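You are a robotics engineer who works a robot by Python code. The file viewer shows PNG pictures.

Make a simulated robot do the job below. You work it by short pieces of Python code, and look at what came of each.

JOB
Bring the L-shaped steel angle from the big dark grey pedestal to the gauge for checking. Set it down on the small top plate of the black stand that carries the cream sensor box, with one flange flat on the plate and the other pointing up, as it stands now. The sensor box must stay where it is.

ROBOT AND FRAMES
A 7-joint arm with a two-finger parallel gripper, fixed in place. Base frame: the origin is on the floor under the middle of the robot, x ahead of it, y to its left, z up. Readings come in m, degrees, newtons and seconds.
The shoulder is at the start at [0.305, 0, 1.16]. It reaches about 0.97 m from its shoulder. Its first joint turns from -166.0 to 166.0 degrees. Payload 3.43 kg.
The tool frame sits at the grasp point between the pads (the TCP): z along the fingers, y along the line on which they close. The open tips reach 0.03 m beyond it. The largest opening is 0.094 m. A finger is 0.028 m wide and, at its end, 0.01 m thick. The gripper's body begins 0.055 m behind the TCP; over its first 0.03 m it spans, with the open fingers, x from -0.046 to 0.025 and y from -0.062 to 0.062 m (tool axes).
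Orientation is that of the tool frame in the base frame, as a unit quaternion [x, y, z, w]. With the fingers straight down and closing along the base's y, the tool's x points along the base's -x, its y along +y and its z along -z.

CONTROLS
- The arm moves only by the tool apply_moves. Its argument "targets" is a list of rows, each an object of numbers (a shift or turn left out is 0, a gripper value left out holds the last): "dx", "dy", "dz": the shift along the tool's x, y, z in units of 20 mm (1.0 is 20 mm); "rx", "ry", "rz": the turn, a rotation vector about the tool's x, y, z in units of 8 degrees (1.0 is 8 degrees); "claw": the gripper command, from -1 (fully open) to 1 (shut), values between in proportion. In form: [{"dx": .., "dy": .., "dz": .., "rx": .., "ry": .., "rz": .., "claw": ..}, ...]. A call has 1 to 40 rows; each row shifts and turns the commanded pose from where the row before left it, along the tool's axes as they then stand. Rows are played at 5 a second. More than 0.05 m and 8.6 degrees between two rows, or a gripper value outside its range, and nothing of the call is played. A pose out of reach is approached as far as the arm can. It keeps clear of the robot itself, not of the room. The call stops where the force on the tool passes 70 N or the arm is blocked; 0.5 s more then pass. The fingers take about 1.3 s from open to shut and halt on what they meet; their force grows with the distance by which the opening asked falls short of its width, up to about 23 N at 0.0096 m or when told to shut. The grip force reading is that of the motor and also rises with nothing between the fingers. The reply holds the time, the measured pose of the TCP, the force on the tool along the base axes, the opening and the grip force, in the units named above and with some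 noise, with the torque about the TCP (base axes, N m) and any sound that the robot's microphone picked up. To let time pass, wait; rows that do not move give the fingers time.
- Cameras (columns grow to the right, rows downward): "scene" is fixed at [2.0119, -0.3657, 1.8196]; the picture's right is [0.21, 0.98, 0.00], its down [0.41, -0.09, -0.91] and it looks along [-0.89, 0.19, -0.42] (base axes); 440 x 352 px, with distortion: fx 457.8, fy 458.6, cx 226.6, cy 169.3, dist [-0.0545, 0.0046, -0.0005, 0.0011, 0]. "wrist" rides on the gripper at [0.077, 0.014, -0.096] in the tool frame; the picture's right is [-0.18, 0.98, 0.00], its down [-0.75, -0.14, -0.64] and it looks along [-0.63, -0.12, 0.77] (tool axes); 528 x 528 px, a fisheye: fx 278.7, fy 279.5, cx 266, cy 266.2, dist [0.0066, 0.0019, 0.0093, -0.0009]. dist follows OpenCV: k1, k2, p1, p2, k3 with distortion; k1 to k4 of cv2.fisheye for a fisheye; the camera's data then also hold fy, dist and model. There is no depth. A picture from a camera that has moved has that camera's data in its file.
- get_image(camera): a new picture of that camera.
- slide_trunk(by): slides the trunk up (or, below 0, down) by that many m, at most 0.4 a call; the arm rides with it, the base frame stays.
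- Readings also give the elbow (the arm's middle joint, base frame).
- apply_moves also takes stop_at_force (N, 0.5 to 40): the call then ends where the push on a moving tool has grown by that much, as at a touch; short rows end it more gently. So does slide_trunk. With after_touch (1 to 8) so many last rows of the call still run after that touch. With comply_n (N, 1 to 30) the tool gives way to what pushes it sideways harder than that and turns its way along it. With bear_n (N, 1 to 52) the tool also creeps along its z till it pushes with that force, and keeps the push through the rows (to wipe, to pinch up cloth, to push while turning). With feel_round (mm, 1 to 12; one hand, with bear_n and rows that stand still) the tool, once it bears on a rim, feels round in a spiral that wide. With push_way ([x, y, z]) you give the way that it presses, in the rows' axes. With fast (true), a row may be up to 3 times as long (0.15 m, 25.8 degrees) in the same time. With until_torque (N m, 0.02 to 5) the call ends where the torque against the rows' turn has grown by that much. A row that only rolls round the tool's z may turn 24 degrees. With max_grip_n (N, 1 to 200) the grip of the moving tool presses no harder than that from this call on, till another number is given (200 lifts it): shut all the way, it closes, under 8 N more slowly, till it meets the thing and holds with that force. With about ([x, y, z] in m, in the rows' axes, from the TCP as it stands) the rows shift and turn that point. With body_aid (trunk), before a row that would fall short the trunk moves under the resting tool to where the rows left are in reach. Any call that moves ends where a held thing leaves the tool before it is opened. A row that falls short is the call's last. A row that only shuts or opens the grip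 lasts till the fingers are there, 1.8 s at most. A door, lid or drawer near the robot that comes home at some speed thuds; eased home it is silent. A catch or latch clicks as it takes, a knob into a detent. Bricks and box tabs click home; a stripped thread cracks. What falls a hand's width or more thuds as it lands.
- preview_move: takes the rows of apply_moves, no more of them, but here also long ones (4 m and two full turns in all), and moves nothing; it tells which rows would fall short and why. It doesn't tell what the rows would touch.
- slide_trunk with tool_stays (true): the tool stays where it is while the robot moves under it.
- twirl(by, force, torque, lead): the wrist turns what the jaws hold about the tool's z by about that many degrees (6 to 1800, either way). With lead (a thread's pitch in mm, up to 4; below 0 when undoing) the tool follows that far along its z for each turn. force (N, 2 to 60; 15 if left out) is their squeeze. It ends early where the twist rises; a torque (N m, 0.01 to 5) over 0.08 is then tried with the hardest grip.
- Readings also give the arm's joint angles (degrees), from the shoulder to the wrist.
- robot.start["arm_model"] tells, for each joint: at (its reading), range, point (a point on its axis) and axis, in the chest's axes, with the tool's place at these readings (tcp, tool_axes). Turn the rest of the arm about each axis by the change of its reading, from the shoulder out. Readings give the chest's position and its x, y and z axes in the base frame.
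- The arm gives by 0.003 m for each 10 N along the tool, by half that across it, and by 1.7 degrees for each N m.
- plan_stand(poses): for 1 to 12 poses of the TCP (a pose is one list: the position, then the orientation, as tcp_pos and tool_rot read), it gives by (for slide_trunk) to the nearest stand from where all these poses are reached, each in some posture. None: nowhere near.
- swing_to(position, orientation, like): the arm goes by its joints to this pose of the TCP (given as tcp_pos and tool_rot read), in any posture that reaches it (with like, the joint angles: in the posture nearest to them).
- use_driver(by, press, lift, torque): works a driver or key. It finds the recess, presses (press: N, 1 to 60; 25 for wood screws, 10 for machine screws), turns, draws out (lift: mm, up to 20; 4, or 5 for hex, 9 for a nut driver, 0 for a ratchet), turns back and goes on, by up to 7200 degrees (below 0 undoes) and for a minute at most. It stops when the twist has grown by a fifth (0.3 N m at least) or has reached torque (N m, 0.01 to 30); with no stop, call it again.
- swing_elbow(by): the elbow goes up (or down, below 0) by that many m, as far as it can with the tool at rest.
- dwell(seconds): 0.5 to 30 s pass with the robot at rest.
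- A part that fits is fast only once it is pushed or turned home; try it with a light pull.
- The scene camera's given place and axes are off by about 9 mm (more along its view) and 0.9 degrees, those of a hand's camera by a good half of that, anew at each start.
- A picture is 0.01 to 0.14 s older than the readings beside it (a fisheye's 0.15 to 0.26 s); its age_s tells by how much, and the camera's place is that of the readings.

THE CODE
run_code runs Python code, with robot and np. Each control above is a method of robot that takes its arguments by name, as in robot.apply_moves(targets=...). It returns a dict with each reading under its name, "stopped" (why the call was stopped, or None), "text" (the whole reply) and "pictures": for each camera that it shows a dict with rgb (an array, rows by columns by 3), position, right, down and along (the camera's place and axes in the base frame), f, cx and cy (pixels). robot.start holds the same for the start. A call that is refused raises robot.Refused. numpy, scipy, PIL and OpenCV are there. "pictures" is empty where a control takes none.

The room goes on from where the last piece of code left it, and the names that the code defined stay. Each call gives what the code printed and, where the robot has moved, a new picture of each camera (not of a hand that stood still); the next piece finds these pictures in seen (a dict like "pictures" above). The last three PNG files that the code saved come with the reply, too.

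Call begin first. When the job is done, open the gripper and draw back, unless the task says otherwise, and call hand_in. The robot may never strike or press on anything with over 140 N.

Request:
begin()

```text
The code runs in /workdir/runs/start0.
time_s: 0.0
tcp_pos: [0.6784, 0.1607, 1.2272]
tool_rot: [0.0, 1.0, 0.0, -0.001]
ft_force: [0.1, -0.3, -0.4]
moment: [0.01, 0.02, 0.0]
grip_width: 0.0942
gripper_force: 0.1
joint angles: [28.7, 102.3, -55.9, 112.6, 116.6, -115.2, 93.7]
elbow: [0.6617, -0.1577, 1.2656]
trunk travel left (down, up): [-0.275, 0.215]
chest position: [0.3059, 0.0008, 1.1589]
chest axes: [[1.0, 0.0004, -0.0016], [-0.0004, 1.0, -0.0001], [0.0016, 0.0001, 1.0]]
at 0 s; pictures: scene, wrist
```

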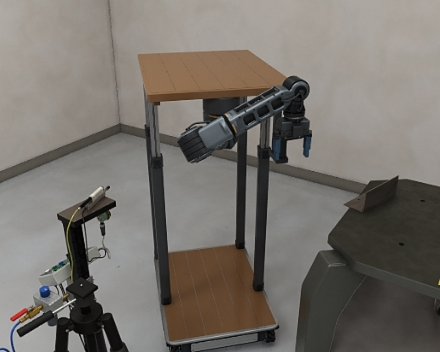

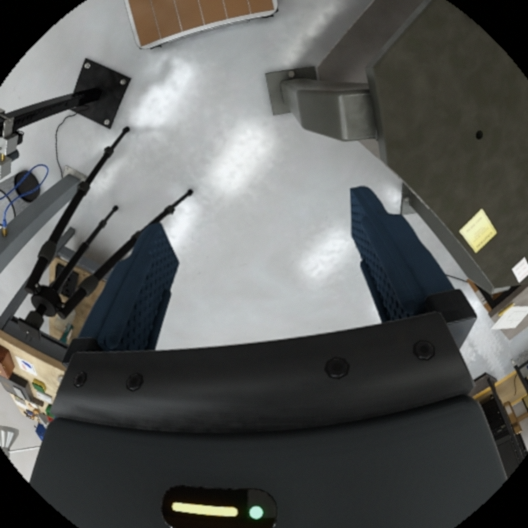

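```python
import cv2, json
from PIL import Image
s=robot.start
for k,v in s.items():
    if k!='pictures': print(k, v)
for c,p in s['pictures'].items():
    print(c,{k:v for k,v in p.items() if k!='rgb'})
im=s['pictures']['scene']['rgb']
Image.fromarray(im).resize((1320,1056),Image.LANCZOS).save('scene0.png')
Image.fromarray(im[160:300,20:160]).resize((980,980),Image.LANCZOS).save('a.png')
Image.fromarray(im[150:290,300:440]).resize((980,980),Image.LANCZOS).save('b.png')
```

```text
stopped None
text time_s: 0.0
tcp_pos: [0.6784, 0.1607, 1.2272]
tool_rot: [0.0, 1.0, 0.0, -0.001]
ft_force: [0.1, -0.3, -0.4]
moment: [0.01, 0.02, 0.0]
grip_width: 0.0942
gripper_force: 0.1
joint angles: [28.7, 102.3, -55.9, 112.6, 116.6, -115.2, 93.7]
elbow: [0.6617, -0.1577, 1.2656]
trunk travel left (down, up): [-0.275, 0.215]
chest position: [0.3059, 0.0008, 1.1589]
chest axes: [[1.0, 0.0004, -0.0016], [-0.0004, 1.0, -0.0001], [0.0016, 0.0001, 1.0]]
time_s 0.0
tcp_pos [0.6784, 0.1607, 1.2272]
tool_rot [0.0, 1.0, 0.0, -0.001]
ft_force [0.1, -0.3, -0.4]
moment [0.01, 0.02, 0.0]
grip_width 0.0942
gripper_force 0.1
joint angles [28.7, 102.3, -55.9, 112.6, 116.6, -115.2, 93.7]
elbow [0.6617, -0.1577, 1.2656]
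trunk travel left (down, up) [-0.275, 0.215]
chest position [0.3059, 0.0008, 1.1589]
chest axes [[1.0, 0.0004, -0.0016], [-0.0004, 1.0, -0.0001], [0.0016, 0.0001, 1.0]]
arm_model {'at': [28.7, 102.25, -55.85, 112.56, 116.65, -115.15, 93.67], 'range': [[-164.0, 164.0], [-84.0, 124.0], [-147.0, 147.0], [2.0, 147.0], [-164.0, 164.0], [-115.0, 115.0], [-172.0, 172.0]], 'point': [[-0.002, -0.0001, 0.1013], [-0.0018, -0.0001, 0.0013], [0.1017, -0.0568, 0.0271], [0.3547, -0.1586, 0.1088], [0.3832, -0.0605, 0.1733], [0.3688, 0.1589, 0.2766], [0.369, 0.1589, 0.2066]], 'axis': [[0.0016, 0.0001, -1.0], [-0.4802, -0.8772, -0.0009], [0.8569, -0.4692, 0.2136], [-0.4249, -0.4081, 0.808], [-0.0591, 0.9032, 0.4251], [0.9979, 0.0643, 0.0022], [0.0022, 0.0002, -1.0]], 'slides': [False, False, False, False, False, False, False], 'tcp': [0.3693, 0.1589, 0.0716], 'tool_axes': [[-1.0, -0.0003, -0.0022], [-0.0003, 1.0, 0.0002], [0.0022, 0.0002, -1.0]]}
scene {'position': array([ 2.0119, -0.3657,  1.8196]), 'right': array([0.212 , 0.9773, 0.    ]), 'down': array([ 0.4143, -0.0899, -0.9057]), 'along': array([-0.8851,  0.192 , -0.4239]), 'f': 457.8, 'cx': 226.6, 'cy': 169.3, 'fy': 458.6, 'dist': array([-0.0545,  0.0046, -0.0005,  0.0011,  0.    ]), 'model': 'radial', 'age_s': 0.082}
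wrist {'position': array([0.6031, 0.1736, 1.3241]), 'right': array([1.831e-01, 9.831e-01, 6.000e-04]), 'down': array([ 0.7543, -0.1408,  0.6413]), 'along': array([ 0.6304, -0.117 , -0.7673]), 'f': 278.7, 'cx': 266.0, 'cy': 266.2, 'fy': 279.5, 'dist': array([ 0.0066,  0.0019,  0.0093, -0.0009]), 'model': 'fisheye', 'age_s': 0.219}
at 0 s; pictures: scene0.png, a.png, b.png
```

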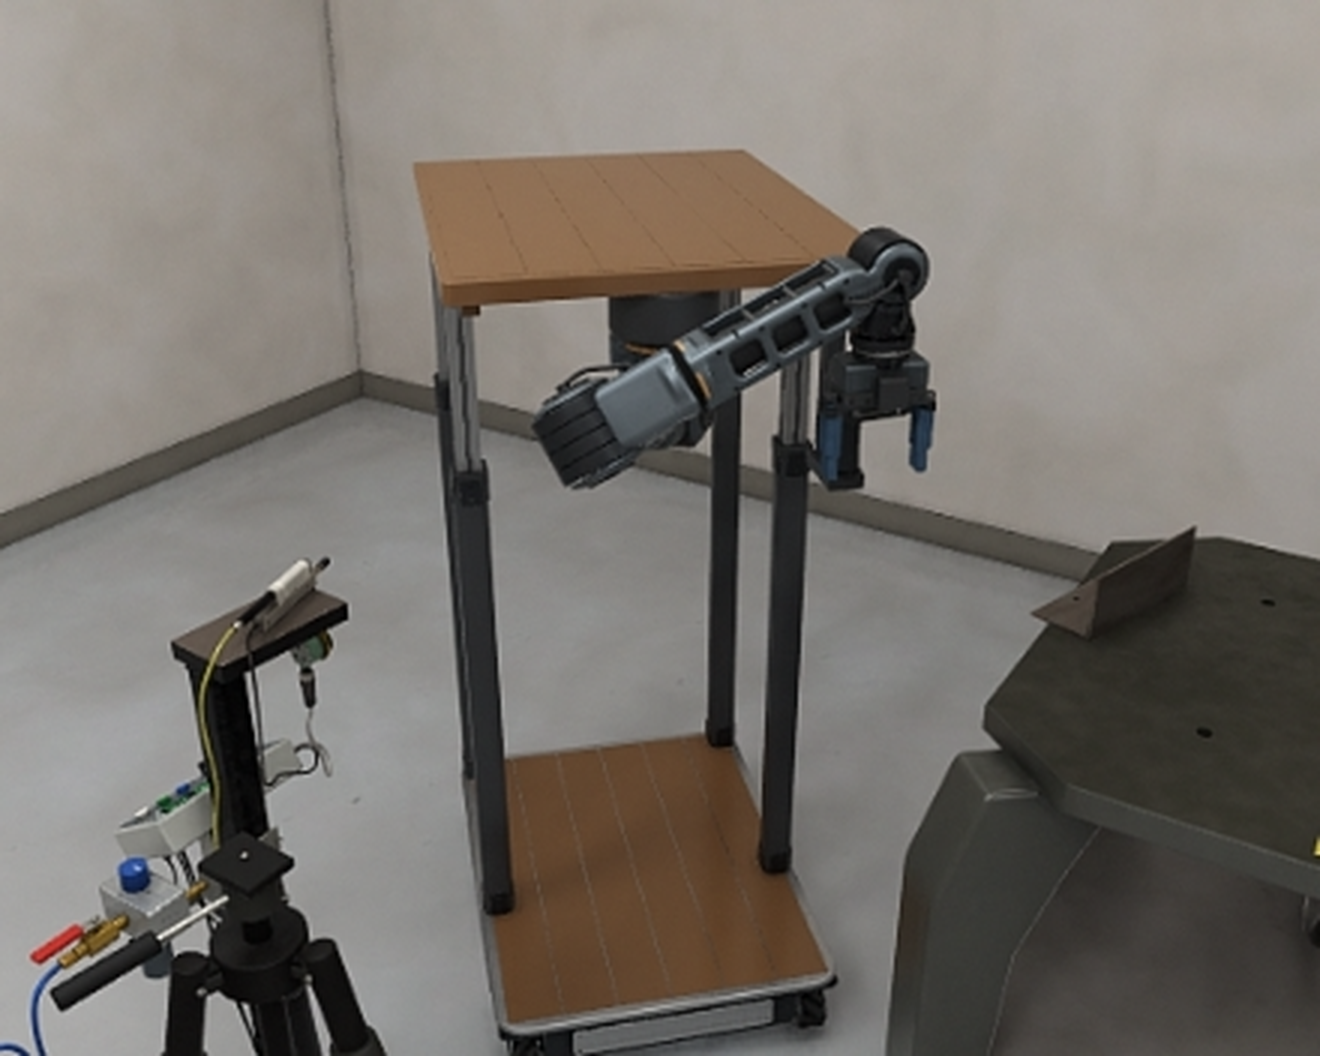

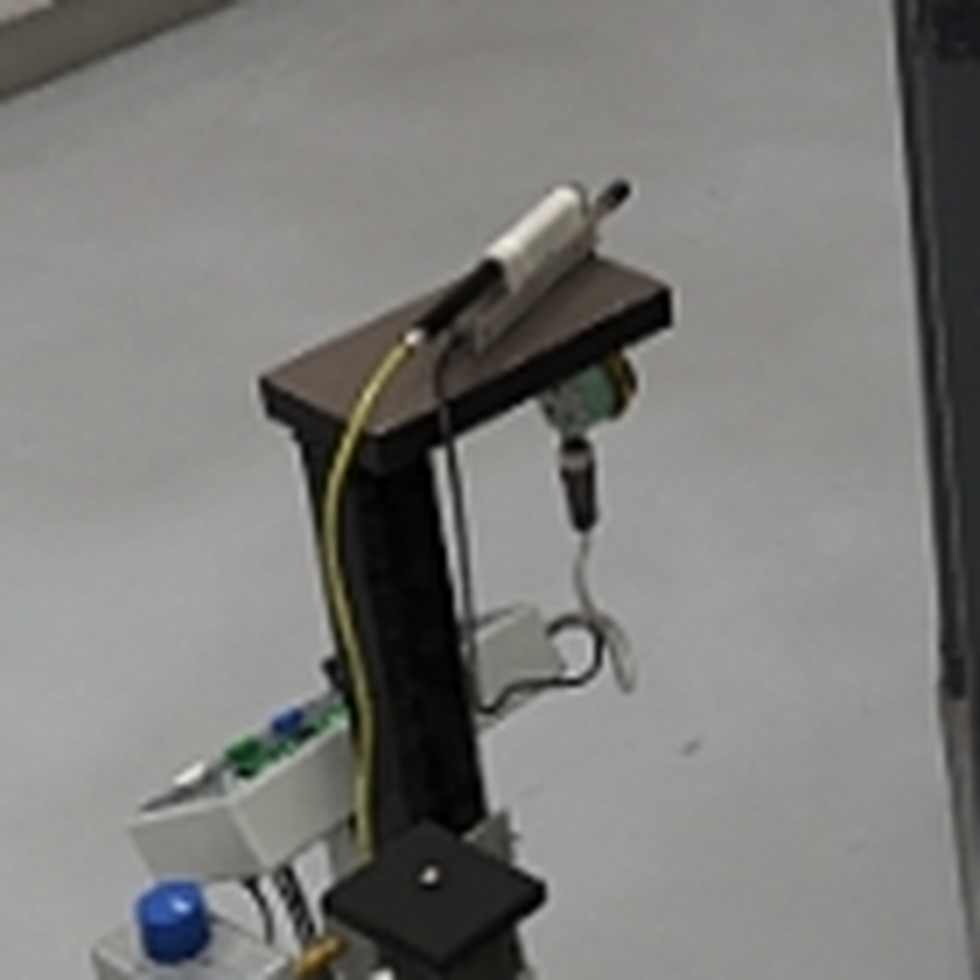

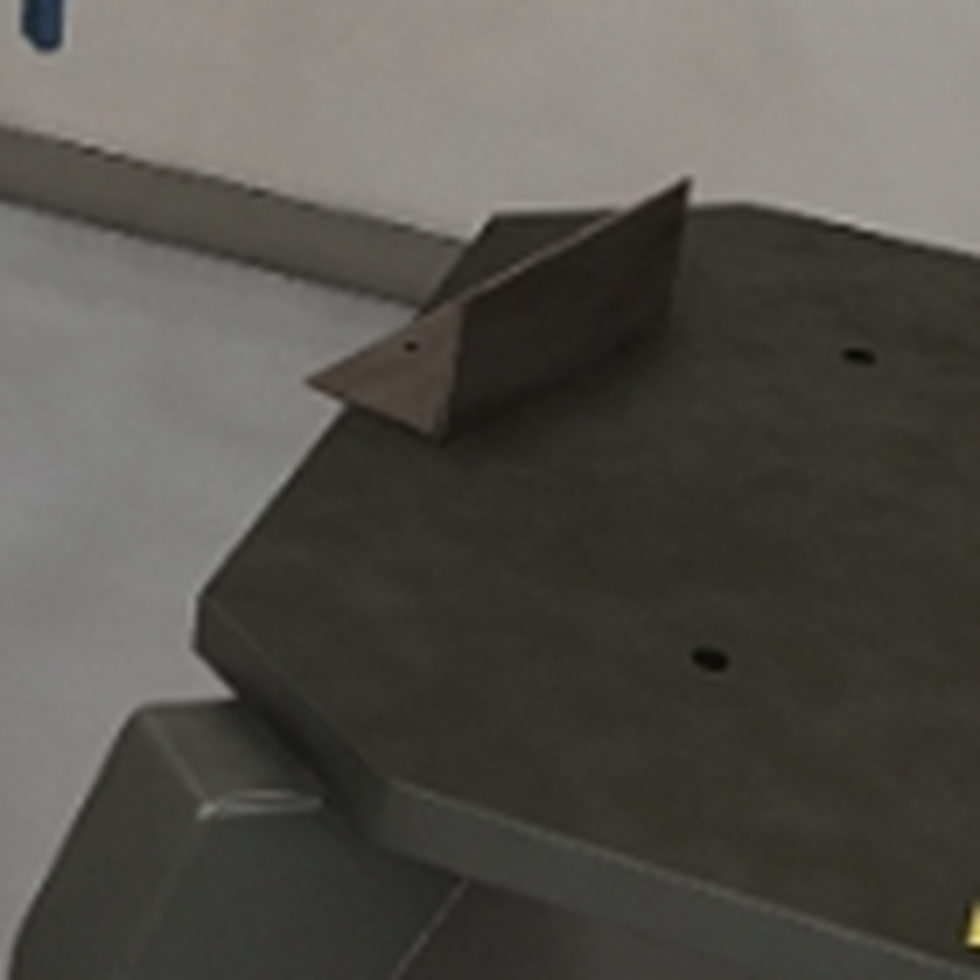

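```python
from scipy.spatial.transform import Rotation as R
def ray(p,u,v):
    K=np.array([[p['f'],0,p['cx']],[0,p['fy'],p['cy']],[0,0,1.]])
    if p['model']=='fisheye':
        x=(u-p['cx'])/p['f']; y=(v-p['cy'])/p['fy']
        td=np.hypot(x,y); k=p['dist']; t=td
        for _ in range(30):
            t=td/(1+k[0]*t**2+k[1]*t**4+k[2]*t**6+k[3]*t**8)
        d=np.array([np.sin(t)*x/max(td,1e-9),np.sin(t)*y/max(td,1e-9),np.cos(t)])
    else:
        q=cv2.undistortPoints(np.array([[[u,v]]],float),K,np.array(p['dist']))[0,0]
        d=np.array([q[0],q[1],1.])
    w=d[0]*np.array(p['right'])+d[1]*np.array(p['down'])+d[2]*np.array(p['along'])
    return np.array(p['position']),w/np.linalg.norm(w)
def proj(p,P):
    P=np.atleast_2d(np.array(P,float))-p['position']
    c=np.stack([P@p['right'],P@p['down'],P@p['along']],1)
    k=p['dist']
    if p['model']=='fisheye':
        r=np.hypot(c[:,0],c[:,1]); t=np.arctan2(r,c[:,2])
        td=t*(1+k[0]*t**2+k[1]*t**4+k[2]*t**6+k[3]*t**8)
        x=td*c[:,0]/np.maximum(r,1e-9); y=td*c[:,1]/np.maximum(r,1e-9)
    else:
        a=c[:,0]/c[:,2]; b=c[:,1]/c[:,2]; r2=a*a+b*b
        f=1+k[0]*r2+k[1]*r2**2+k[4]*r2**3
        x=a*f+2*k[2]*a*b+k[3]*(r2+2*a*a); y=b*f+k[2]*(r2+2*b*b)+2*k[3]*a*b
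    return np.stack([x*p['f']+p['cx'],y*p['fy']+p['cy']],1)
def onz(p,u,v,z):
    o,d=ray(p,u,v); return o+d*(z-o[2])/d[2]
def tri(obs):
    A=np.zeros((3,3)); b=np.zeros(3)
    for p,u,v in obs:
        o,d=ray(p,u,v); M=np.eye(3)-np.outer(d,d); A+=M; b+=M@o
    X=np.linalg.solve(A,b)
    return X,[np.round(proj(p,X)[0]-[u,v],1) for p,u,v in obs]
S0=s['pictures']['scene']; W0=s['pictures']['wrist']
np.set_printoptions(precision=4,suppress=True)
print('hole',tri([(S0,401.5,244),(W0,479,134)]))
print('corner',tri([(S0,328.5,235),(W0,368,68)]))
print('corner',tri([(S0,355,261),(W0,380,157)]))
for z in (0.8,0.85,0.9,0.95,1.0):
    print(z,'angle',onz(S0,363,212.5,z),onz(S0,343.8,204.3,z),onz(S0,395.5,196,z))
    print(z,'plate',onz(S0,57,214.3,z),onz(S0,73.5,221.5,z),onz(S0,115.5,201,z))
print(proj(S0,s['tcp_pos']))
Image.fromarray(W0['rgb']).resize((1056,1056),Image.LANCZOS).save('w.png')
```

```text
hole (array([0.7417, 0.5915, 0.8308]), [array([ 0.2, -0.2]), array([-0.4, -0.1])])
corner (array([0.6164, 0.3467, 0.8259]), [array([-0., -0.]), array([ 0., -0.])])
corner (array([0.7901, 0.3691, 0.8201]), [array([-1.4,  0.5]), array([2.7, 0.7])])
0.8 angle [0.4467 0.5865 0.8   ] [0.3606 0.5357 0.8   ] [0.3404 0.809  0.8   ]
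0.8 plate [ 0.1791 -0.7278  0.8   ] [ 0.256  -0.6512  0.8   ] [ 0.1101 -0.4756  0.8   ]
0.85 angle [0.5234 0.5398 0.85  ] [0.4416 0.4915 0.85  ] [0.4224 0.7514 0.85  ]
0.85 plate [ 0.2689 -0.71    0.85  ] [ 0.3421 -0.6372  0.85  ] [ 0.2033 -0.4702  0.85  ]
0.9 angle [0.6002 0.4931 0.9   ] [0.5225 0.4473 0.9   ] [0.5044 0.6938 0.9   ]
0.9 plate [ 0.3588 -0.6923  0.9   ] [ 0.4282 -0.6232  0.9   ] [ 0.2966 -0.4648  0.9   ]
0.95 angle [0.6769 0.4464 0.95  ] [0.6035 0.4031 0.95  ] [0.5863 0.6362 0.95  ]
0.95 plate [ 0.4487 -0.6745  0.95  ] [ 0.5143 -0.6092  0.95  ] [ 0.3898 -0.4594  0.95  ]
1.0 angle [0.7537 0.3997 1.    ] [0.6845 0.3589 1.    ] [0.6683 0.5786 1.    ]
1.0 plate [ 0.5386 -0.6568  1.    ] [ 0.6004 -0.5952  1.    ] [ 0.4831 -0.454   1.    ]
[[295.7769 150.3829]]
at 0 s; pictures: w.png
```

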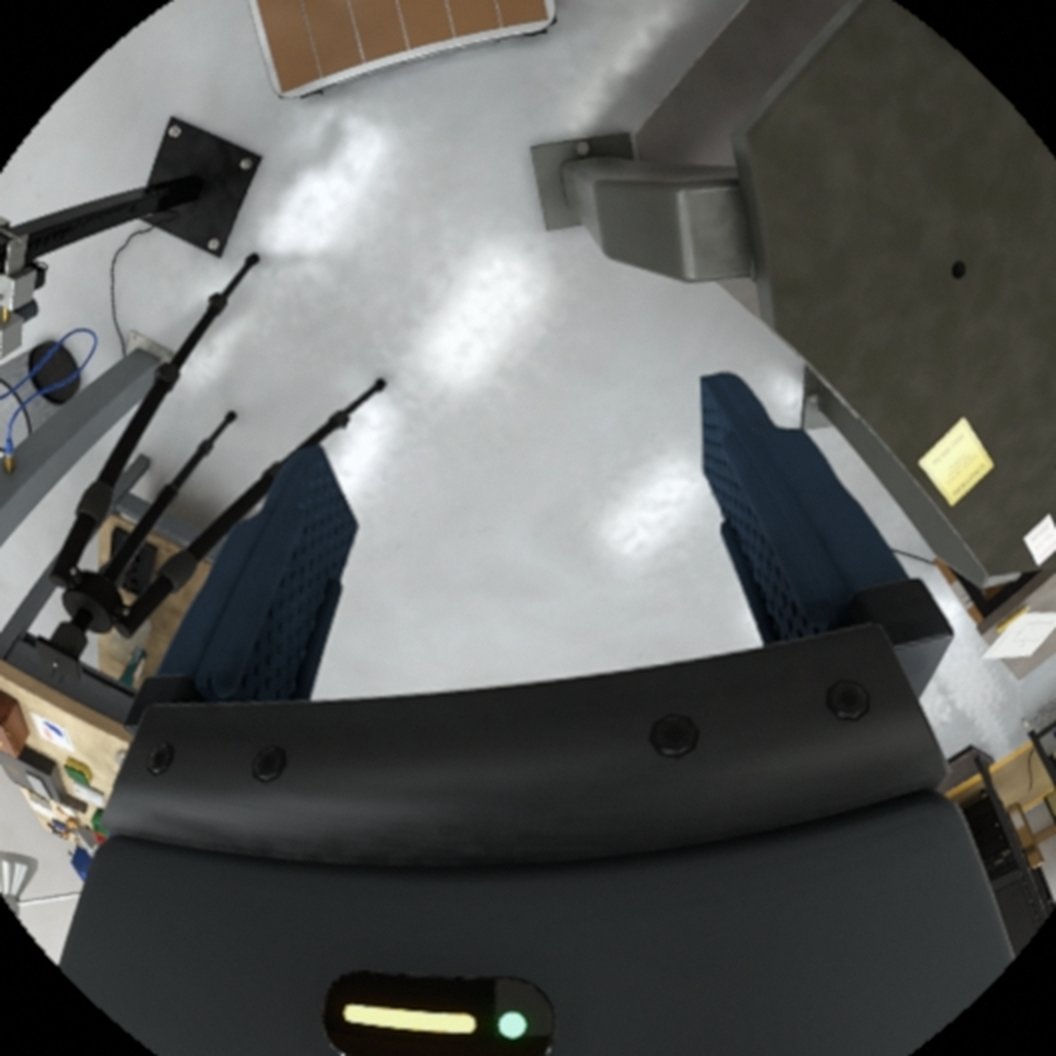

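```python
for uv in [(86,59),(130,78),(110,127),(73,110),(98,94)]: print('standbase',onz(W0,*uv,0.01))
for uv in [(127,129),(191,192),(116,207)]: print('tripod feet',onz(W0,*uv,0.0))
print('tripod hub',tri([(S0,86,312),(W0,46,301)]))
for uv in [(140,48),(276,10)]: print('robot base',onz(W0,*uv,0.15))
for uv in [(168,342),(277,326),(241,244)]: print('robot base',onz(S0,*uv,0.15))
state={'r':s}
def pose():
    r=state['r']; return np.array(r['tcp_pos']),R.from_quat(r['tool_rot'])
def rows_to(p0,R0,p1,R1,step=0.03,ang=6.0,claw=None):
    p1=np.array(p1,float)
    rv=(R0.inv()*R1).as_rotvec()
    n=int(max(1,np.ceil(np.linalg.norm(p1-p0)/step),np.ceil(np.degrees(np.linalg.norm(rv))/ang)))
    out=[]
    for i in range(n):
        Ri=R0*R.from_rotvec(rv*i/n)
        d=Ri.inv().apply((p1-p0)/n)/0.02
        r=np.degrees(rv/n)/8
        row=dict(dx=float(d[0]),dy=float(d[1]),dz=float(d[2]),rx=float(r[0]),ry=float(r[1]),rz=float(r[2]))
        if claw is not None: row['claw']=claw
        out.append(row)
    return out
def brief(r):
    print({k:r.get(k) for k in ['stopped','time_s','tcp_pos','tool_rot','ft_force','moment','grip_width','gripper_force','joint angles','elbow']})
def do(rows,**kw):
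    r=robot.apply_moves(targets=rows,**kw); state['r']=r; brief(r); return r
def goto(p,Rt=None,step=0.03,ang=6.0,claw=None,**kw):
    p0,R0=pose()
    if Rt is None: Rt=R0
    rows=rows_to(p0,R0,p,Rt,step,ang,claw)
    for i in range(0,len(rows),40):
        r=do(rows[i:i+40],**kw)
        if r['stopped']: print(r['text']); break
    return r
def prev(wps):
    p0,R0=pose(); rows=[]
    for p,Rt in wps:
        rows+=rows_to(p0,R0,p,Rt,0.1,20); p0,R0=np.array(p,float),Rt
    print(robot.preview_move(targets=rows)['text'])
Rdown=R.from_quat([0,1,0,0])
def Ryaw(a,pitch=0):  # yaw a (deg): the direction in which the wrist camera looks; pitch>0 tips the fingers back so the camera looks down
    return R.from_euler('z',a,degrees=True)*R.from_euler('y',pitch,degrees=True)*Rdown
print(Ryaw(0,20).apply([0,0,1]))
prev([((0.5,0.42,1.2),Ryaw(60))])
prev([((0.55,0.0,1.2),Ryaw(-30)),((0.42,-0.42,1.2),Ryaw(-80))])
```

```text
standbase [ 0.2705 -0.6322  0.01  ]
standbase [ 0.4579 -0.4371  0.01  ]
standbase [ 0.6505 -0.6279  0.01  ]
standbase [ 0.4815 -0.8067  0.01  ]
standbase [ 0.4656 -0.6294  0.01  ]
tripod feet [ 0.6942 -0.5446  0.    ]
tripod feet [ 1.1189 -0.3238  0.    ]
tripod feet [ 1.092  -0.8027  0.    ]
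tripod hub (array([ 0.9595, -0.5429,  0.9051]), [array([1.2, 1.2]), array([-1.5,  0.3])])
robot base [ 0.3665 -0.2917  0.15  ]
robot base [0.3634 0.2565 0.15  ]
robot base [ 0.3711 -0.2975  0.15  ]
robot base [0.3801 0.2454 0.15  ]
robot base [-0.3562  0.242   0.15  ]
[-0.342   0.     -0.9397]
every row is in reach
would fall short: row 5, 6, 7, 8 (row 5: the arm would meet the robot's body; short by 0.04 m and 5.0 degrees; another posture of the arm reaches the last pose; with body_aid the robot looks for a place from which the rows are in reach)
at 0 s; pictures: scene, wrist
```

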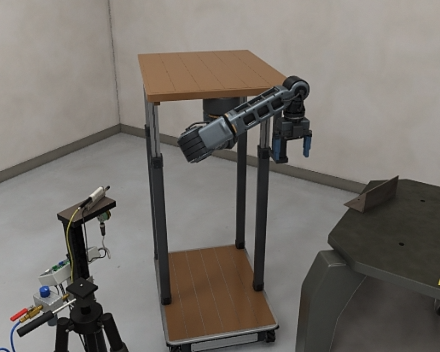

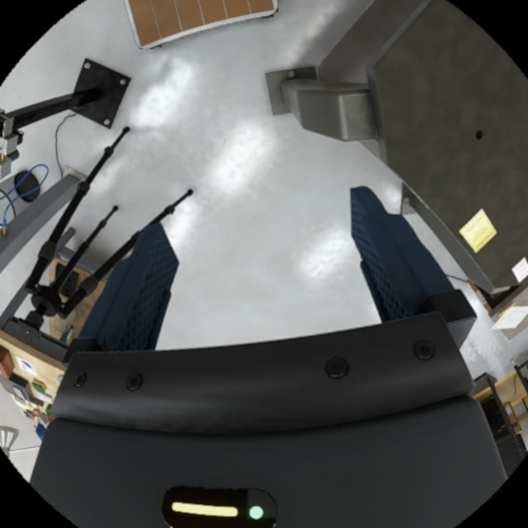

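```python
am=s['arm_model']
def fk(q,chest=None):
    if chest is None: chest=np.array(state['r']['chest position'])
    Rm=np.eye(3); t=np.zeros(3); pts=[]
    for i in range(7):
        a=np.array(am['axis'][i]); a/=np.linalg.norm(a); p=np.array(am['point'][i])
        pts.append(Rm@p+t+chest)
        Ri=R.from_rotvec(a*np.radians(q[i]-am['at'][i])).as_matrix()
        t=Rm@(p-Ri@p)+t; Rm=Rm@Ri
    return Rm@np.array(am['tcp'])+t+chest, Rm@np.array(am['tool_axes']).T, np.array(pts)
print(fk(s['joint angles']))
for uv in [(148,102),(285,90),(138,54),(248,50)]:
    print([onz(S0,*uv,z).round(3) for z in (1.4,1.45,1.5)])
for uv in [(166,303),(258,289),(240,247)]: print('post',onz(S0,*uv,0.15))
for y in (-30,-60,-90,-120,0,30):
    print(y); prev([((0.68,0.0,1.15),Ryaw(y/3)),((0.62,-0.3,1.15),Ryaw(y*2/3)),((0.52,-0.45,1.15),Ryaw(y))])
```

```text
(array([0.6752, 0.1595, 1.2304]), array([[-1.    ,  0.0002,  0.0037],
       [ 0.0002,  1.    , -0.0021],
       [-0.0037, -0.0021, -1.    ]]), array([[ 0.3039,  0.0007,  1.2602],
       [ 0.3041,  0.0007,  1.1602],
       [ 0.4076, -0.056 ,  1.1861],
       [ 0.6605, -0.1577,  1.268 ],
       [ 0.689 , -0.0595,  1.3324],
       [ 0.6744,  0.16  ,  1.4354],
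       [ 0.6747,  0.1598,  1.3654]]))
[array([ 0.593, -0.312,  1.4  ]), array([ 0.762, -0.319,  1.45 ]), array([ 0.931, -0.325,  1.5  ])]
[array([0.551, 0.157, 1.4  ]), array([0.725, 0.095, 1.45 ]), array([0.899, 0.032, 1.5  ])]
[array([-0.208, -0.313,  1.4  ]), array([ 0.057, -0.319,  1.45 ]), array([ 0.321, -0.326,  1.5  ])]
[array([-0.189,  0.219,  1.4  ]), array([0.074, 0.149, 1.45 ]), array([0.336, 0.08 , 1.5  ])]
post [ 0.095  -0.2802  0.15  ]
post [0.0883 0.2293 0.15  ]
post [-0.3252  0.2279  0.15  ]
-30
every row is in reach
-60
every row is in reach
-90
every row is in reach
-120
every row is in reach
0
every row is in reach
30
every row is in reach
at 0 s; pictures: scene, wrist
```

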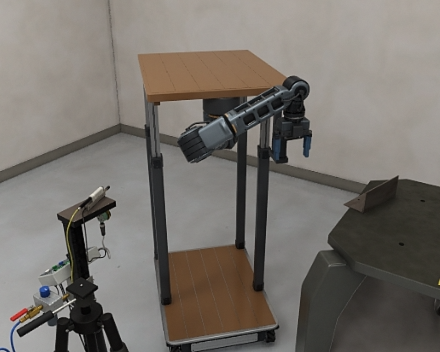

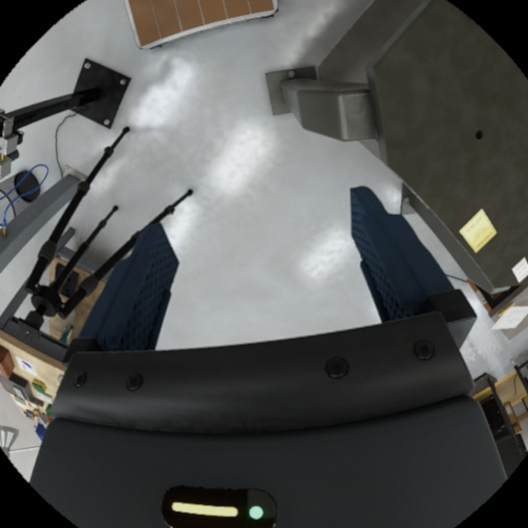

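```python
r=goto((0.68,0.0,1.18),Ryaw(-30))
r=goto((0.60,-0.28,1.18),Ryaw(-75))
views={}
def snap(name):
    robot.dwell(seconds=0.5)
    r=robot.get_image(camera='wrist'); views[name]=r['pictures']['wrist']; return views[name]
def up(p,box=None,k=2,name='w.png',gamma=1.0):
    im=p['rgb']
    if box: im=im[box[1]:box[3],box[0]:box[2]]
    im=(255*(im/255.)**gamma).astype(np.uint8)
    Image.fromarray(im).resize((im.shape[1]*k,im.shape[0]*k),Image.BICUBIC).save(name)
p=snap('s1'); up(p)
```

```text
{'stopped': None, 'time_s': 2.5, 'tcp_pos': [0.6791, -0.0, 1.1811], 'tool_rot': [0.257, 0.966, 0.002, 0.001], 'ft_force': [-0.2, 0.7, -0.5], 'moment': [-0.03, -0.01, -0.04], 'grip_width': 0.0942, 'gripper_force': 0.1, 'joint angles': [59.9, 106.2, -62.6, 122.6, 118.9, -102.7, 99.7], 'elbow': [0.5274, -0.3124, 1.2932]}
{'stopped': None, 'time_s': 5.0, 'tcp_pos': [0.5992, -0.2797, 1.1814], 'tool_rot': [0.61, 0.792, -0.001, -0.001], 'ft_force': [-0.5, 0.2, 0.3], 'moment': [-0.02, -0.03, -0.03], 'grip_width': 0.0942, 'gripper_force': 0.1, 'joint angles': [100.3, 105.2, -64.7, 117.3, 115.9, -104.3, 98.9], 'elbow': [0.2705, -0.3842, 1.2847]}
at 5 s; pictures: scene, wrist, w.png
```

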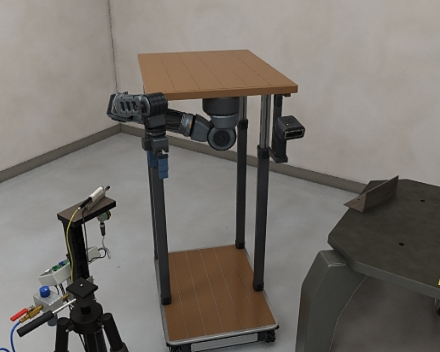

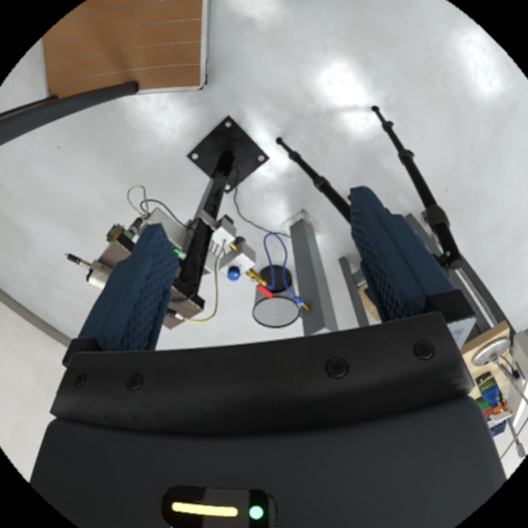

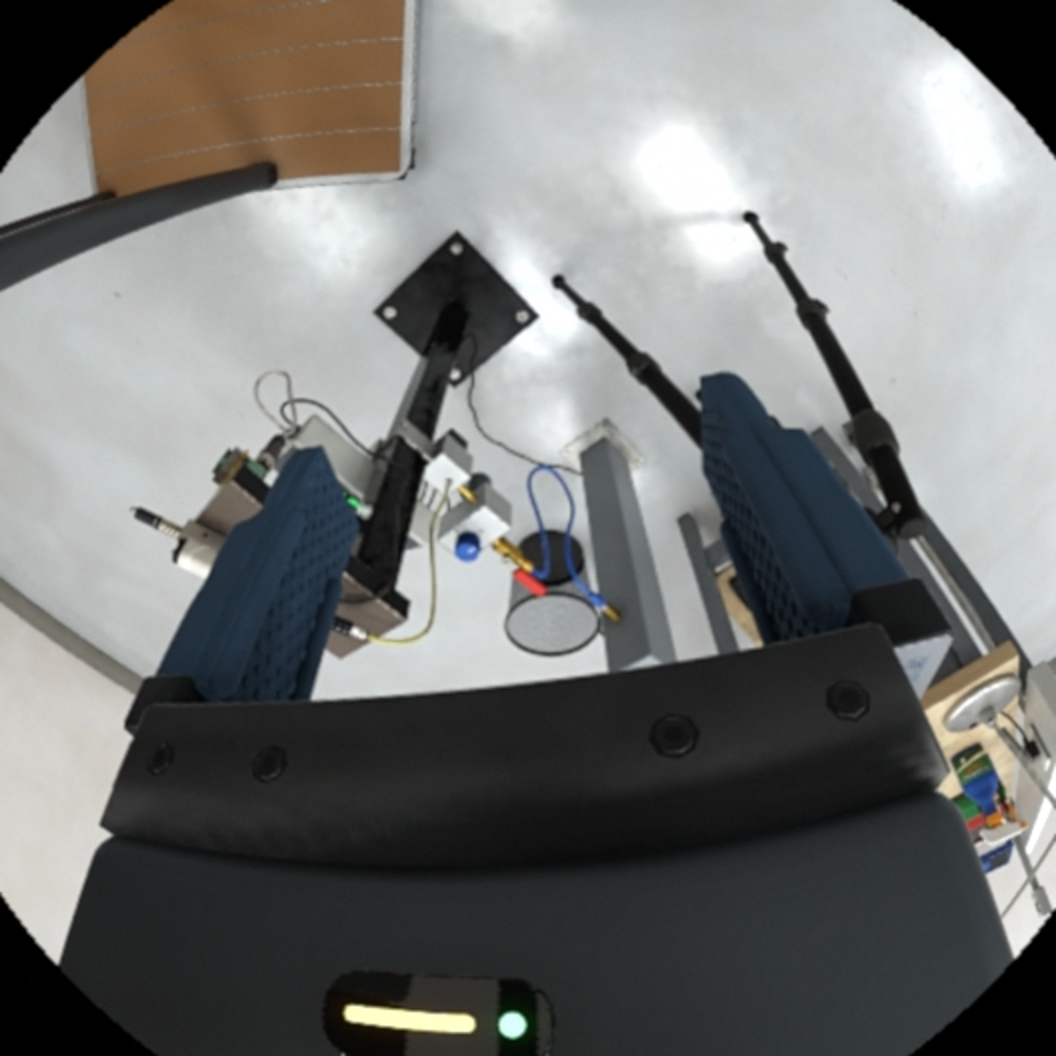

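```python
prev([((0.47,-0.58,1.17),Ryaw(-75))])
r=goto((0.47,-0.58,1.17),Ryaw(-75))
p=snap('s2'); up(p)
```

```text
every row is in reach
{'stopped': None, 'time_s': 8.2, 'tcp_pos': [0.468, -0.5823, 1.171], 'tool_rot': [0.609, 0.793, -0.002, -0.002], 'ft_force': [-0.4, -0.9, -0.3], 'moment': [-0.03, -0.01, 0.03], 'grip_width': 0.0942, 'gripper_force': 0.0, 'joint angles': [111.8, 103.9, -75.4, 77.9, 100.9, -106.9, 44.5], 'elbow': [0.1963, -0.375, 1.2688]}
at 9 s; pictures: scene, wrist, w.png
```

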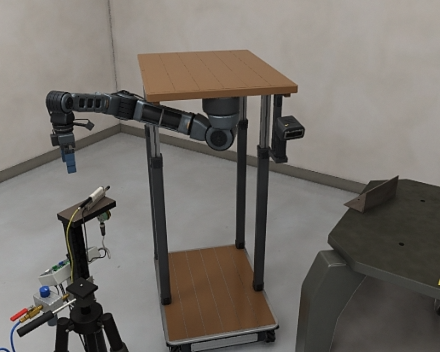

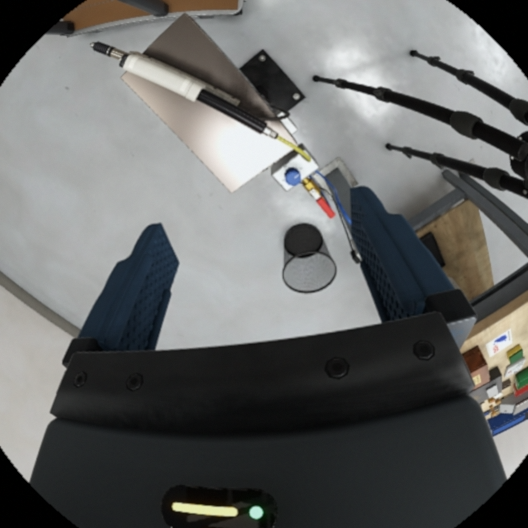

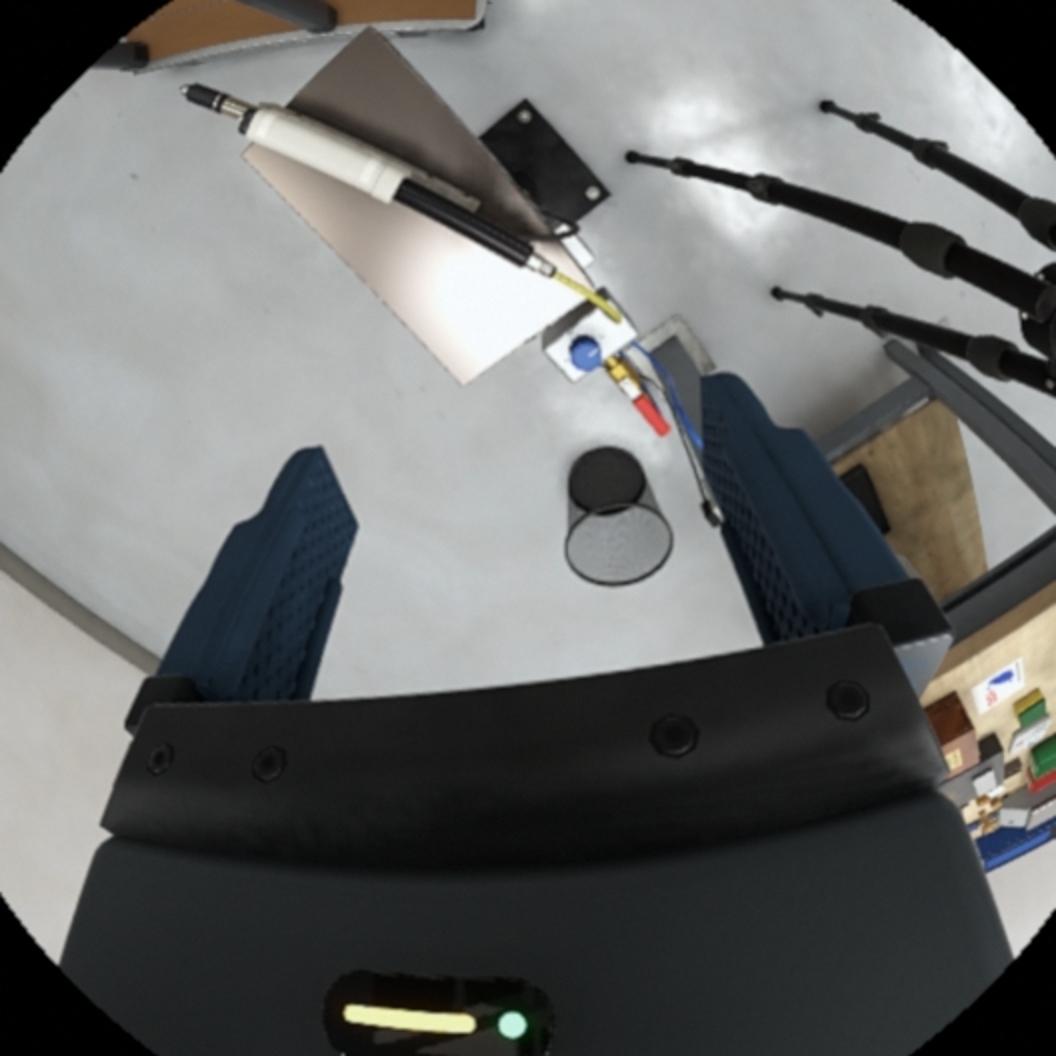

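```python
up(views['s2'],(70,0,340,220),4,'a.png',0.8)
prev([((0.45,-0.50,1.12),Ryaw(-50,15))])
r=goto((0.45,-0.50,1.12),Ryaw(-50,15))
p=snap('s3'); up(p)
```

```text
every row is in reach
{'stopped': None, 'time_s': 10.1, 'tcp_pos': [0.451, -0.4988, 1.1191], 'tool_rot': [0.417, 0.9, 0.054, -0.114], 'ft_force': [-1.0, -0.4, -0.4], 'moment': [-0.02, 0.02, 0.01], 'grip_width': 0.0942, 'gripper_force': 0.1, 'joint angles': [116.0, 106.2, -84.2, 91.5, 113.2, -107.9, 28.1], 'elbow': [0.1704, -0.3652, 1.279]}
at 11 s; pictures: scene, wrist, a.png, w.png
```

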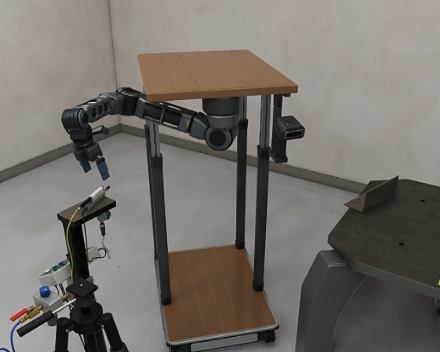

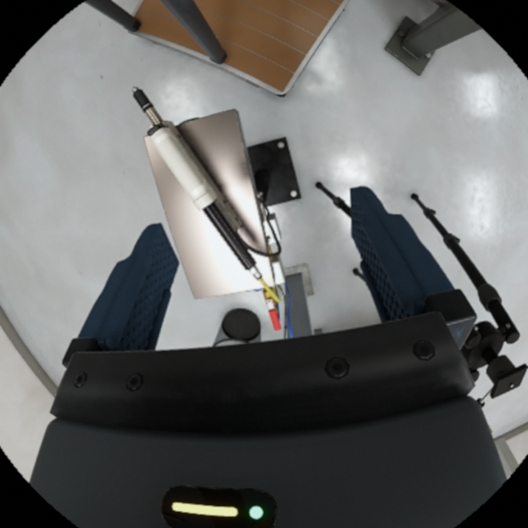

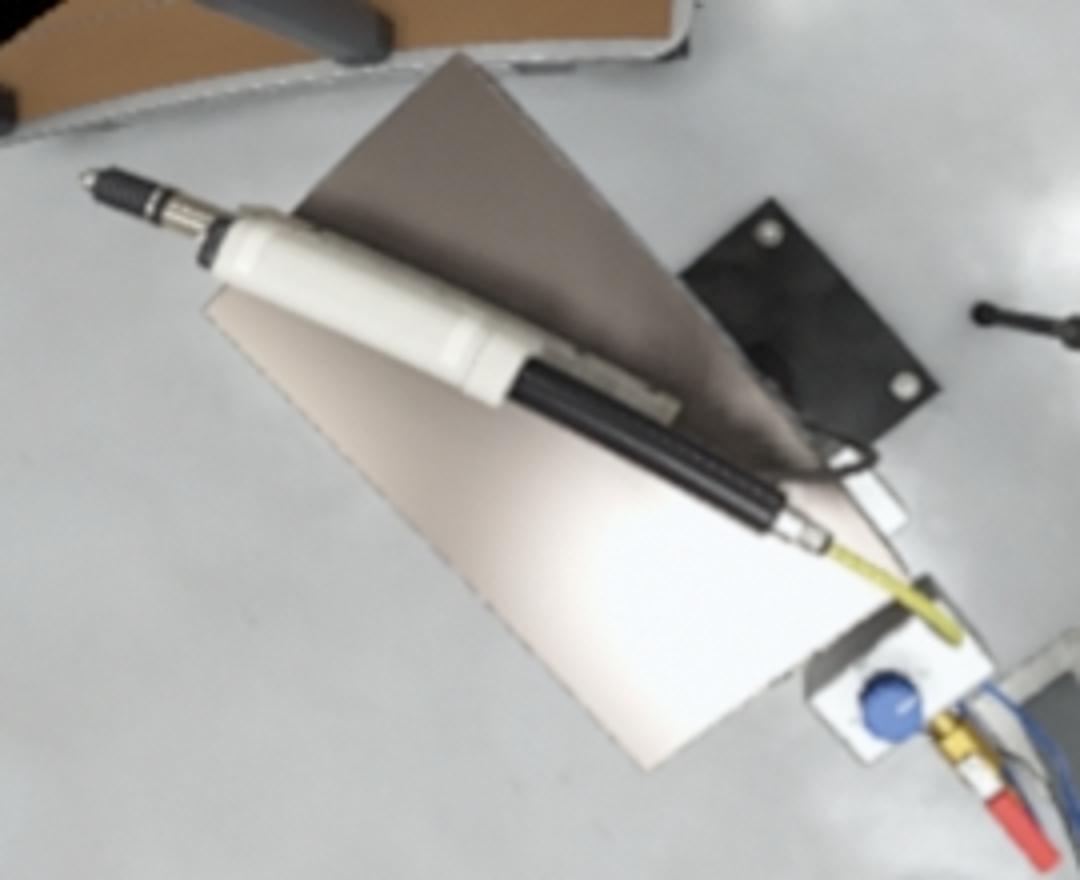

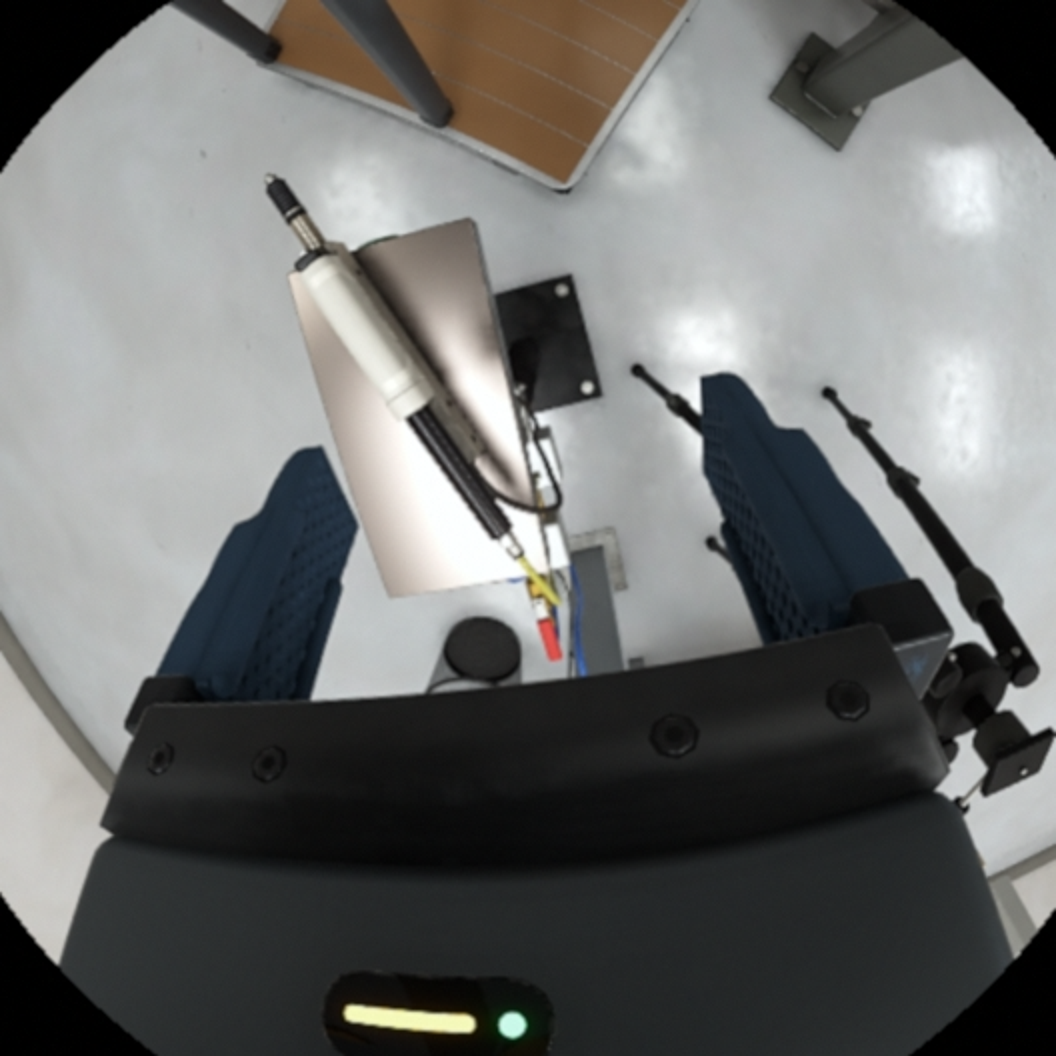

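```python
def o2(name,U,V,k=2,box=(0,0)): 
    p=views[name] if isinstance(name,str) else name
    return (p,(U+.5)/k-.5+box[0],(V+.5)/k-.5+box[1])
print('A',tri([o2('s2',371,26),o2('s3',470,218)]),tri([o2('s2',371,26),o2('s3',470,218),(S0,115.5,201)]))
print('B',tri([o2('s2',243,155),o2('s3',289,275)]))
print('C',tri([o2('s2',464,384),o2('s3',390,597),o2('s1',341,657)]),tri([o2('s2',464,384),o2('s3',390,597),(S0,57,214.3)]))
print('tip',tri([o2('s2',181,90),o2('s3',268,175),o2('s1',131,510)]))
print('tail',tri([o2('s2',554,272),o2('s3',520,556),o2('s1',366,636)]))
print('cream end',tri([o2('s2',397,190),o2('s3',416,410)]))
def ortho(p,z,cx,cy,half=0.16,n=960,name=None,grid=0.02,gamma=1.0):
    xs=cx+(np.arange(n)-n/2+.5)*2*half/n; ys=cy-(np.arange(n)-n/2+.5)*2*half/n
    X,Y=np.meshgrid(xs,ys)
    uv=proj(p,np.stack([X.ravel(),Y.ravel(),np.full(X.size,z)],1)).reshape(n,n,2).astype(np.float32)
    im=cv2.remap(p['rgb'],uv[...,0],uv[...,1],cv2.INTER_CUBIC)
    im=(255*(im/255.)**gamma).astype(np.uint8)
    f=lambda x,y:(int(round((x-cx)*n/2/half+n/2-.5)),int(round(-(y-cy)*n/2/half+n/2-.5)))
    if grid:
        for x in np.arange(np.ceil((cx-half)/grid)*grid,cx+half,grid):
            cv2.putText(im,'%.2f'%x,(f(x,0)[0]-16,14),0,0.42,(255,0,0),1)
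            for y in np.arange(np.ceil((cy-half)/grid)*grid,cy+half,grid):
                cv2.drawMarker(im,f(x,y),(0,200,255),cv2.MARKER_CROSS,5,1)
        for y in np.arange(np.ceil((cy-half)/grid)*grid,cy+half,grid):
            cv2.putText(im,'%.2f'%y,(0,f(0,y)[1]+4),0,0.42,(255,0,0),1)
    if name: Image.fromarray(im).save(name)
    return im,f
```

```text
A (array([ 0.3799, -0.4448,  0.9629]), [array([-0.3,  0.2]), array([0.4, 0. ])]) (array([ 0.3771, -0.4487,  0.946 ]), [array([1.3, 6.4]), array([-1.5,  3.9]), array([ 2.9, -0.9])])
B (array([ 0.3106, -0.508 ,  0.9679]), [array([ 0.2, -0.1]), array([-0.2, -0. ])])
C (array([ 0.4332, -0.6543,  0.9532]), [array([0.5, 1.1]), array([ 0.4, -1.8]), array([-0.1,  0.5])]) (array([ 0.4321, -0.6698,  0.9367]), [array([0.8, 6.3]), array([-1.5, -0.3]), array([2.3, 0.7])])
tip (array([ 0.273 , -0.4653,  0.9667]), [array([-0. ,  0.3]), array([-1. , -1.8]), array([1.1, 0.2])])
tail (array([ 0.4799, -0.5715,  0.9883]), [array([0.5, 0.7]), array([-0.1, -1.7]), array([0.1, 0.5])])
cream end (array([ 0.4035, -0.5308,  0.9953]), [array([ 0.9, -0.4]), array([-0.9,  0. ])])
at 11 s; pictures: none, as the robot has not moved
```

```python
prev([((0.40,-0.58,1.10),Ryaw(-10,10))])
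prev([((0.40,-0.58,1.10),Ryaw(-10,10)),((0.40,-0.62,1.10),Ryaw(40,0))])
prev([((0.42,-0.58,1.10),Ryaw(-130,0))])
prev([((0.42,-0.58,1.10),Ryaw(-130,0)),((0.42,-0.58,1.10),Ryaw(-200,0))])
r=goto((0.42,-0.57,1.10),Ryaw(-10,10))
p=snap('s4'); up(p,name='a.png')
```

```text
every row is in reach
every row is in reach
every row is in reach
every row is in reach
{'stopped': None, 'time_s': 12.5, 'tcp_pos': [0.4218, -0.57, 1.1003], 'tool_rot': [0.086, 0.992, 0.01, -0.088], 'ft_force': [-0.4, -0.1, -0.1], 'moment': [0.0, 0.01, 0.04], 'grip_width': 0.0942, 'gripper_force': 0.1, 'joint angles': [116.4, 104.7, -86.3, 85.4, 100.9, -104.3, -20.6], 'elbow': [0.1661, -0.3641, 1.2673]}
at 13 s; pictures: scene, wrist, a.png
```

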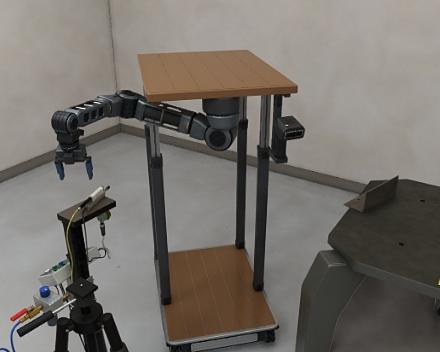

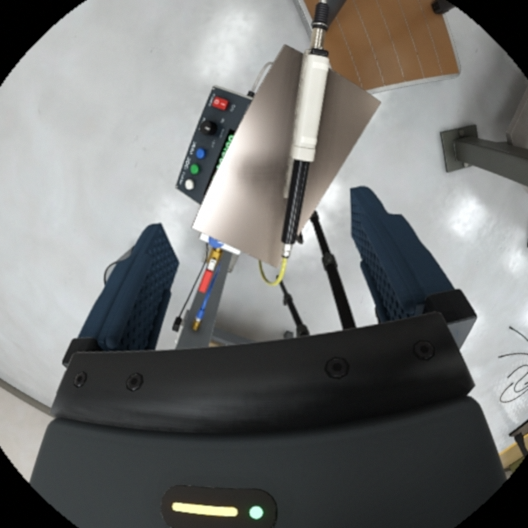

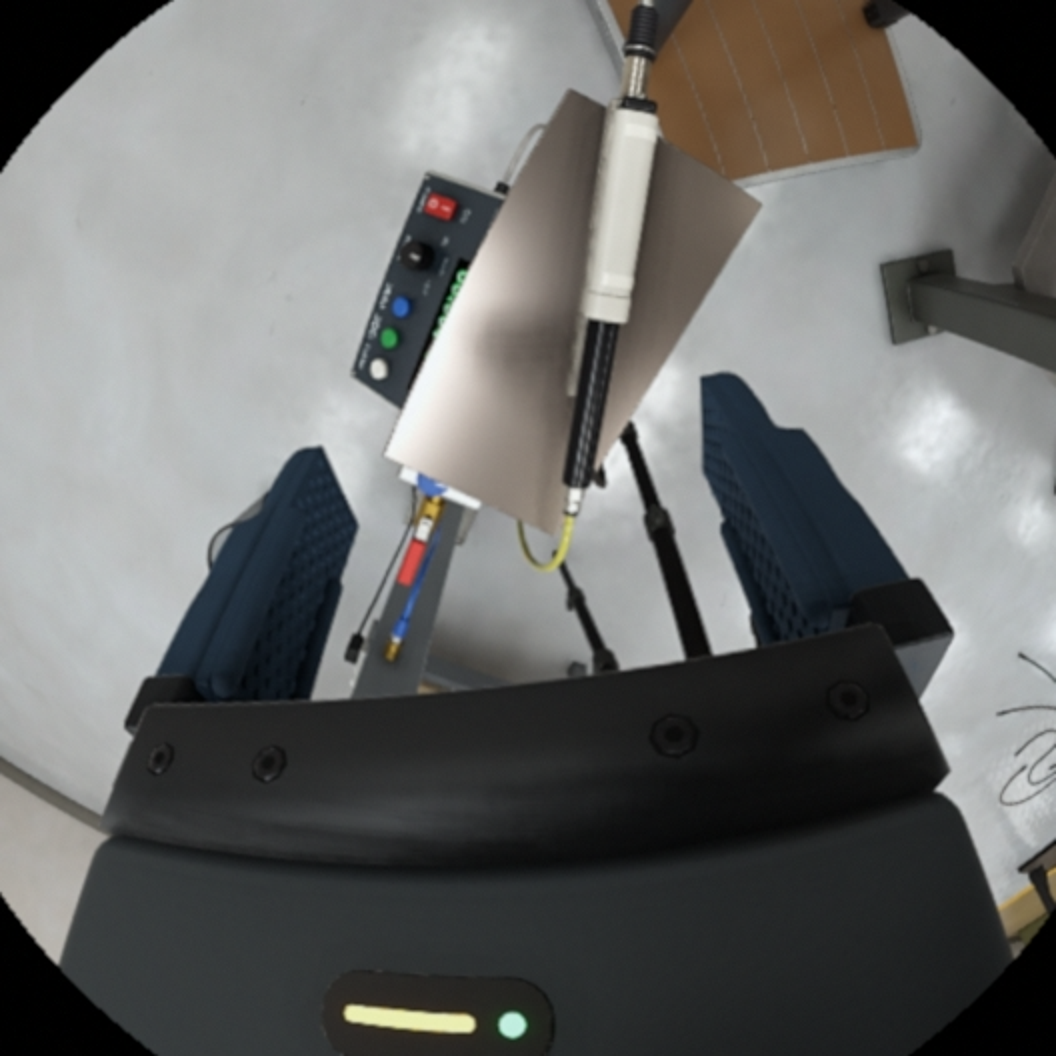

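```python
r=goto((0.40,-0.60,1.09),Ryaw(40,0))
p=snap('s5'); up(p,name='a.png')
r=goto((0.42,-0.58,1.11),Ryaw(-60,0),ang=8)
r=goto((0.41,-0.55,1.10),Ryaw(-150,0),ang=8)
p=snap('s6'); up(p,name='b.png')
```

```text
{'stopped': None, 'time_s': 15.2, 'tcp_pos': [0.3982, -0.6, 1.0909], 'tool_rot': [-0.342, 0.94, 0.001, -0.002], 'ft_force': [0.2, 0.0, -0.4], 'moment': [-0.01, -0.01, 0.04], 'grip_width': 0.0942, 'gripper_force': 0.0, 'joint angles': [120.5, 99.3, -81.4, 83.0, 98.1, -99.7, -76.2], 'elbow': [0.134, -0.3608, 1.2317]}
{'stopped': None, 'time_s': 18.6, 'tcp_pos': [0.4211, -0.5799, 1.1092], 'tool_rot': [0.5, 0.866, -0.001, 0.001], 'ft_force': [-0.5, -0.4, 0.2], 'moment': [0.02, 0.04, -0.04], 'grip_width': 0.0942, 'gripper_force': 0.0, 'joint angles': [120.4, 105.4, -85.2, 86.0, 104.9, -95.5, 27.1], 'elbow': [0.1416, -0.3546, 1.2702]}
{'stopped': None, 'time_s': 22.0, 'tcp_pos': [0.4086, -0.5516, 1.0996], 'tool_rot': [0.966, 0.257, 0.001, -0.002], 'ft_force': [0.3, -0.3, 0.8], 'moment': [-0.03, 0.01, -0.01], 'grip_width': 0.0942, 'gripper_force': 0.1, 'joint angles': [123.0, 97.1, -76.1, 93.4, 98.3, -103.2, 122.3], 'elbow': [0.119, -0.3543, 1.218]}
at 22 s; pictures: scene, wrist, a.png, b.png
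```

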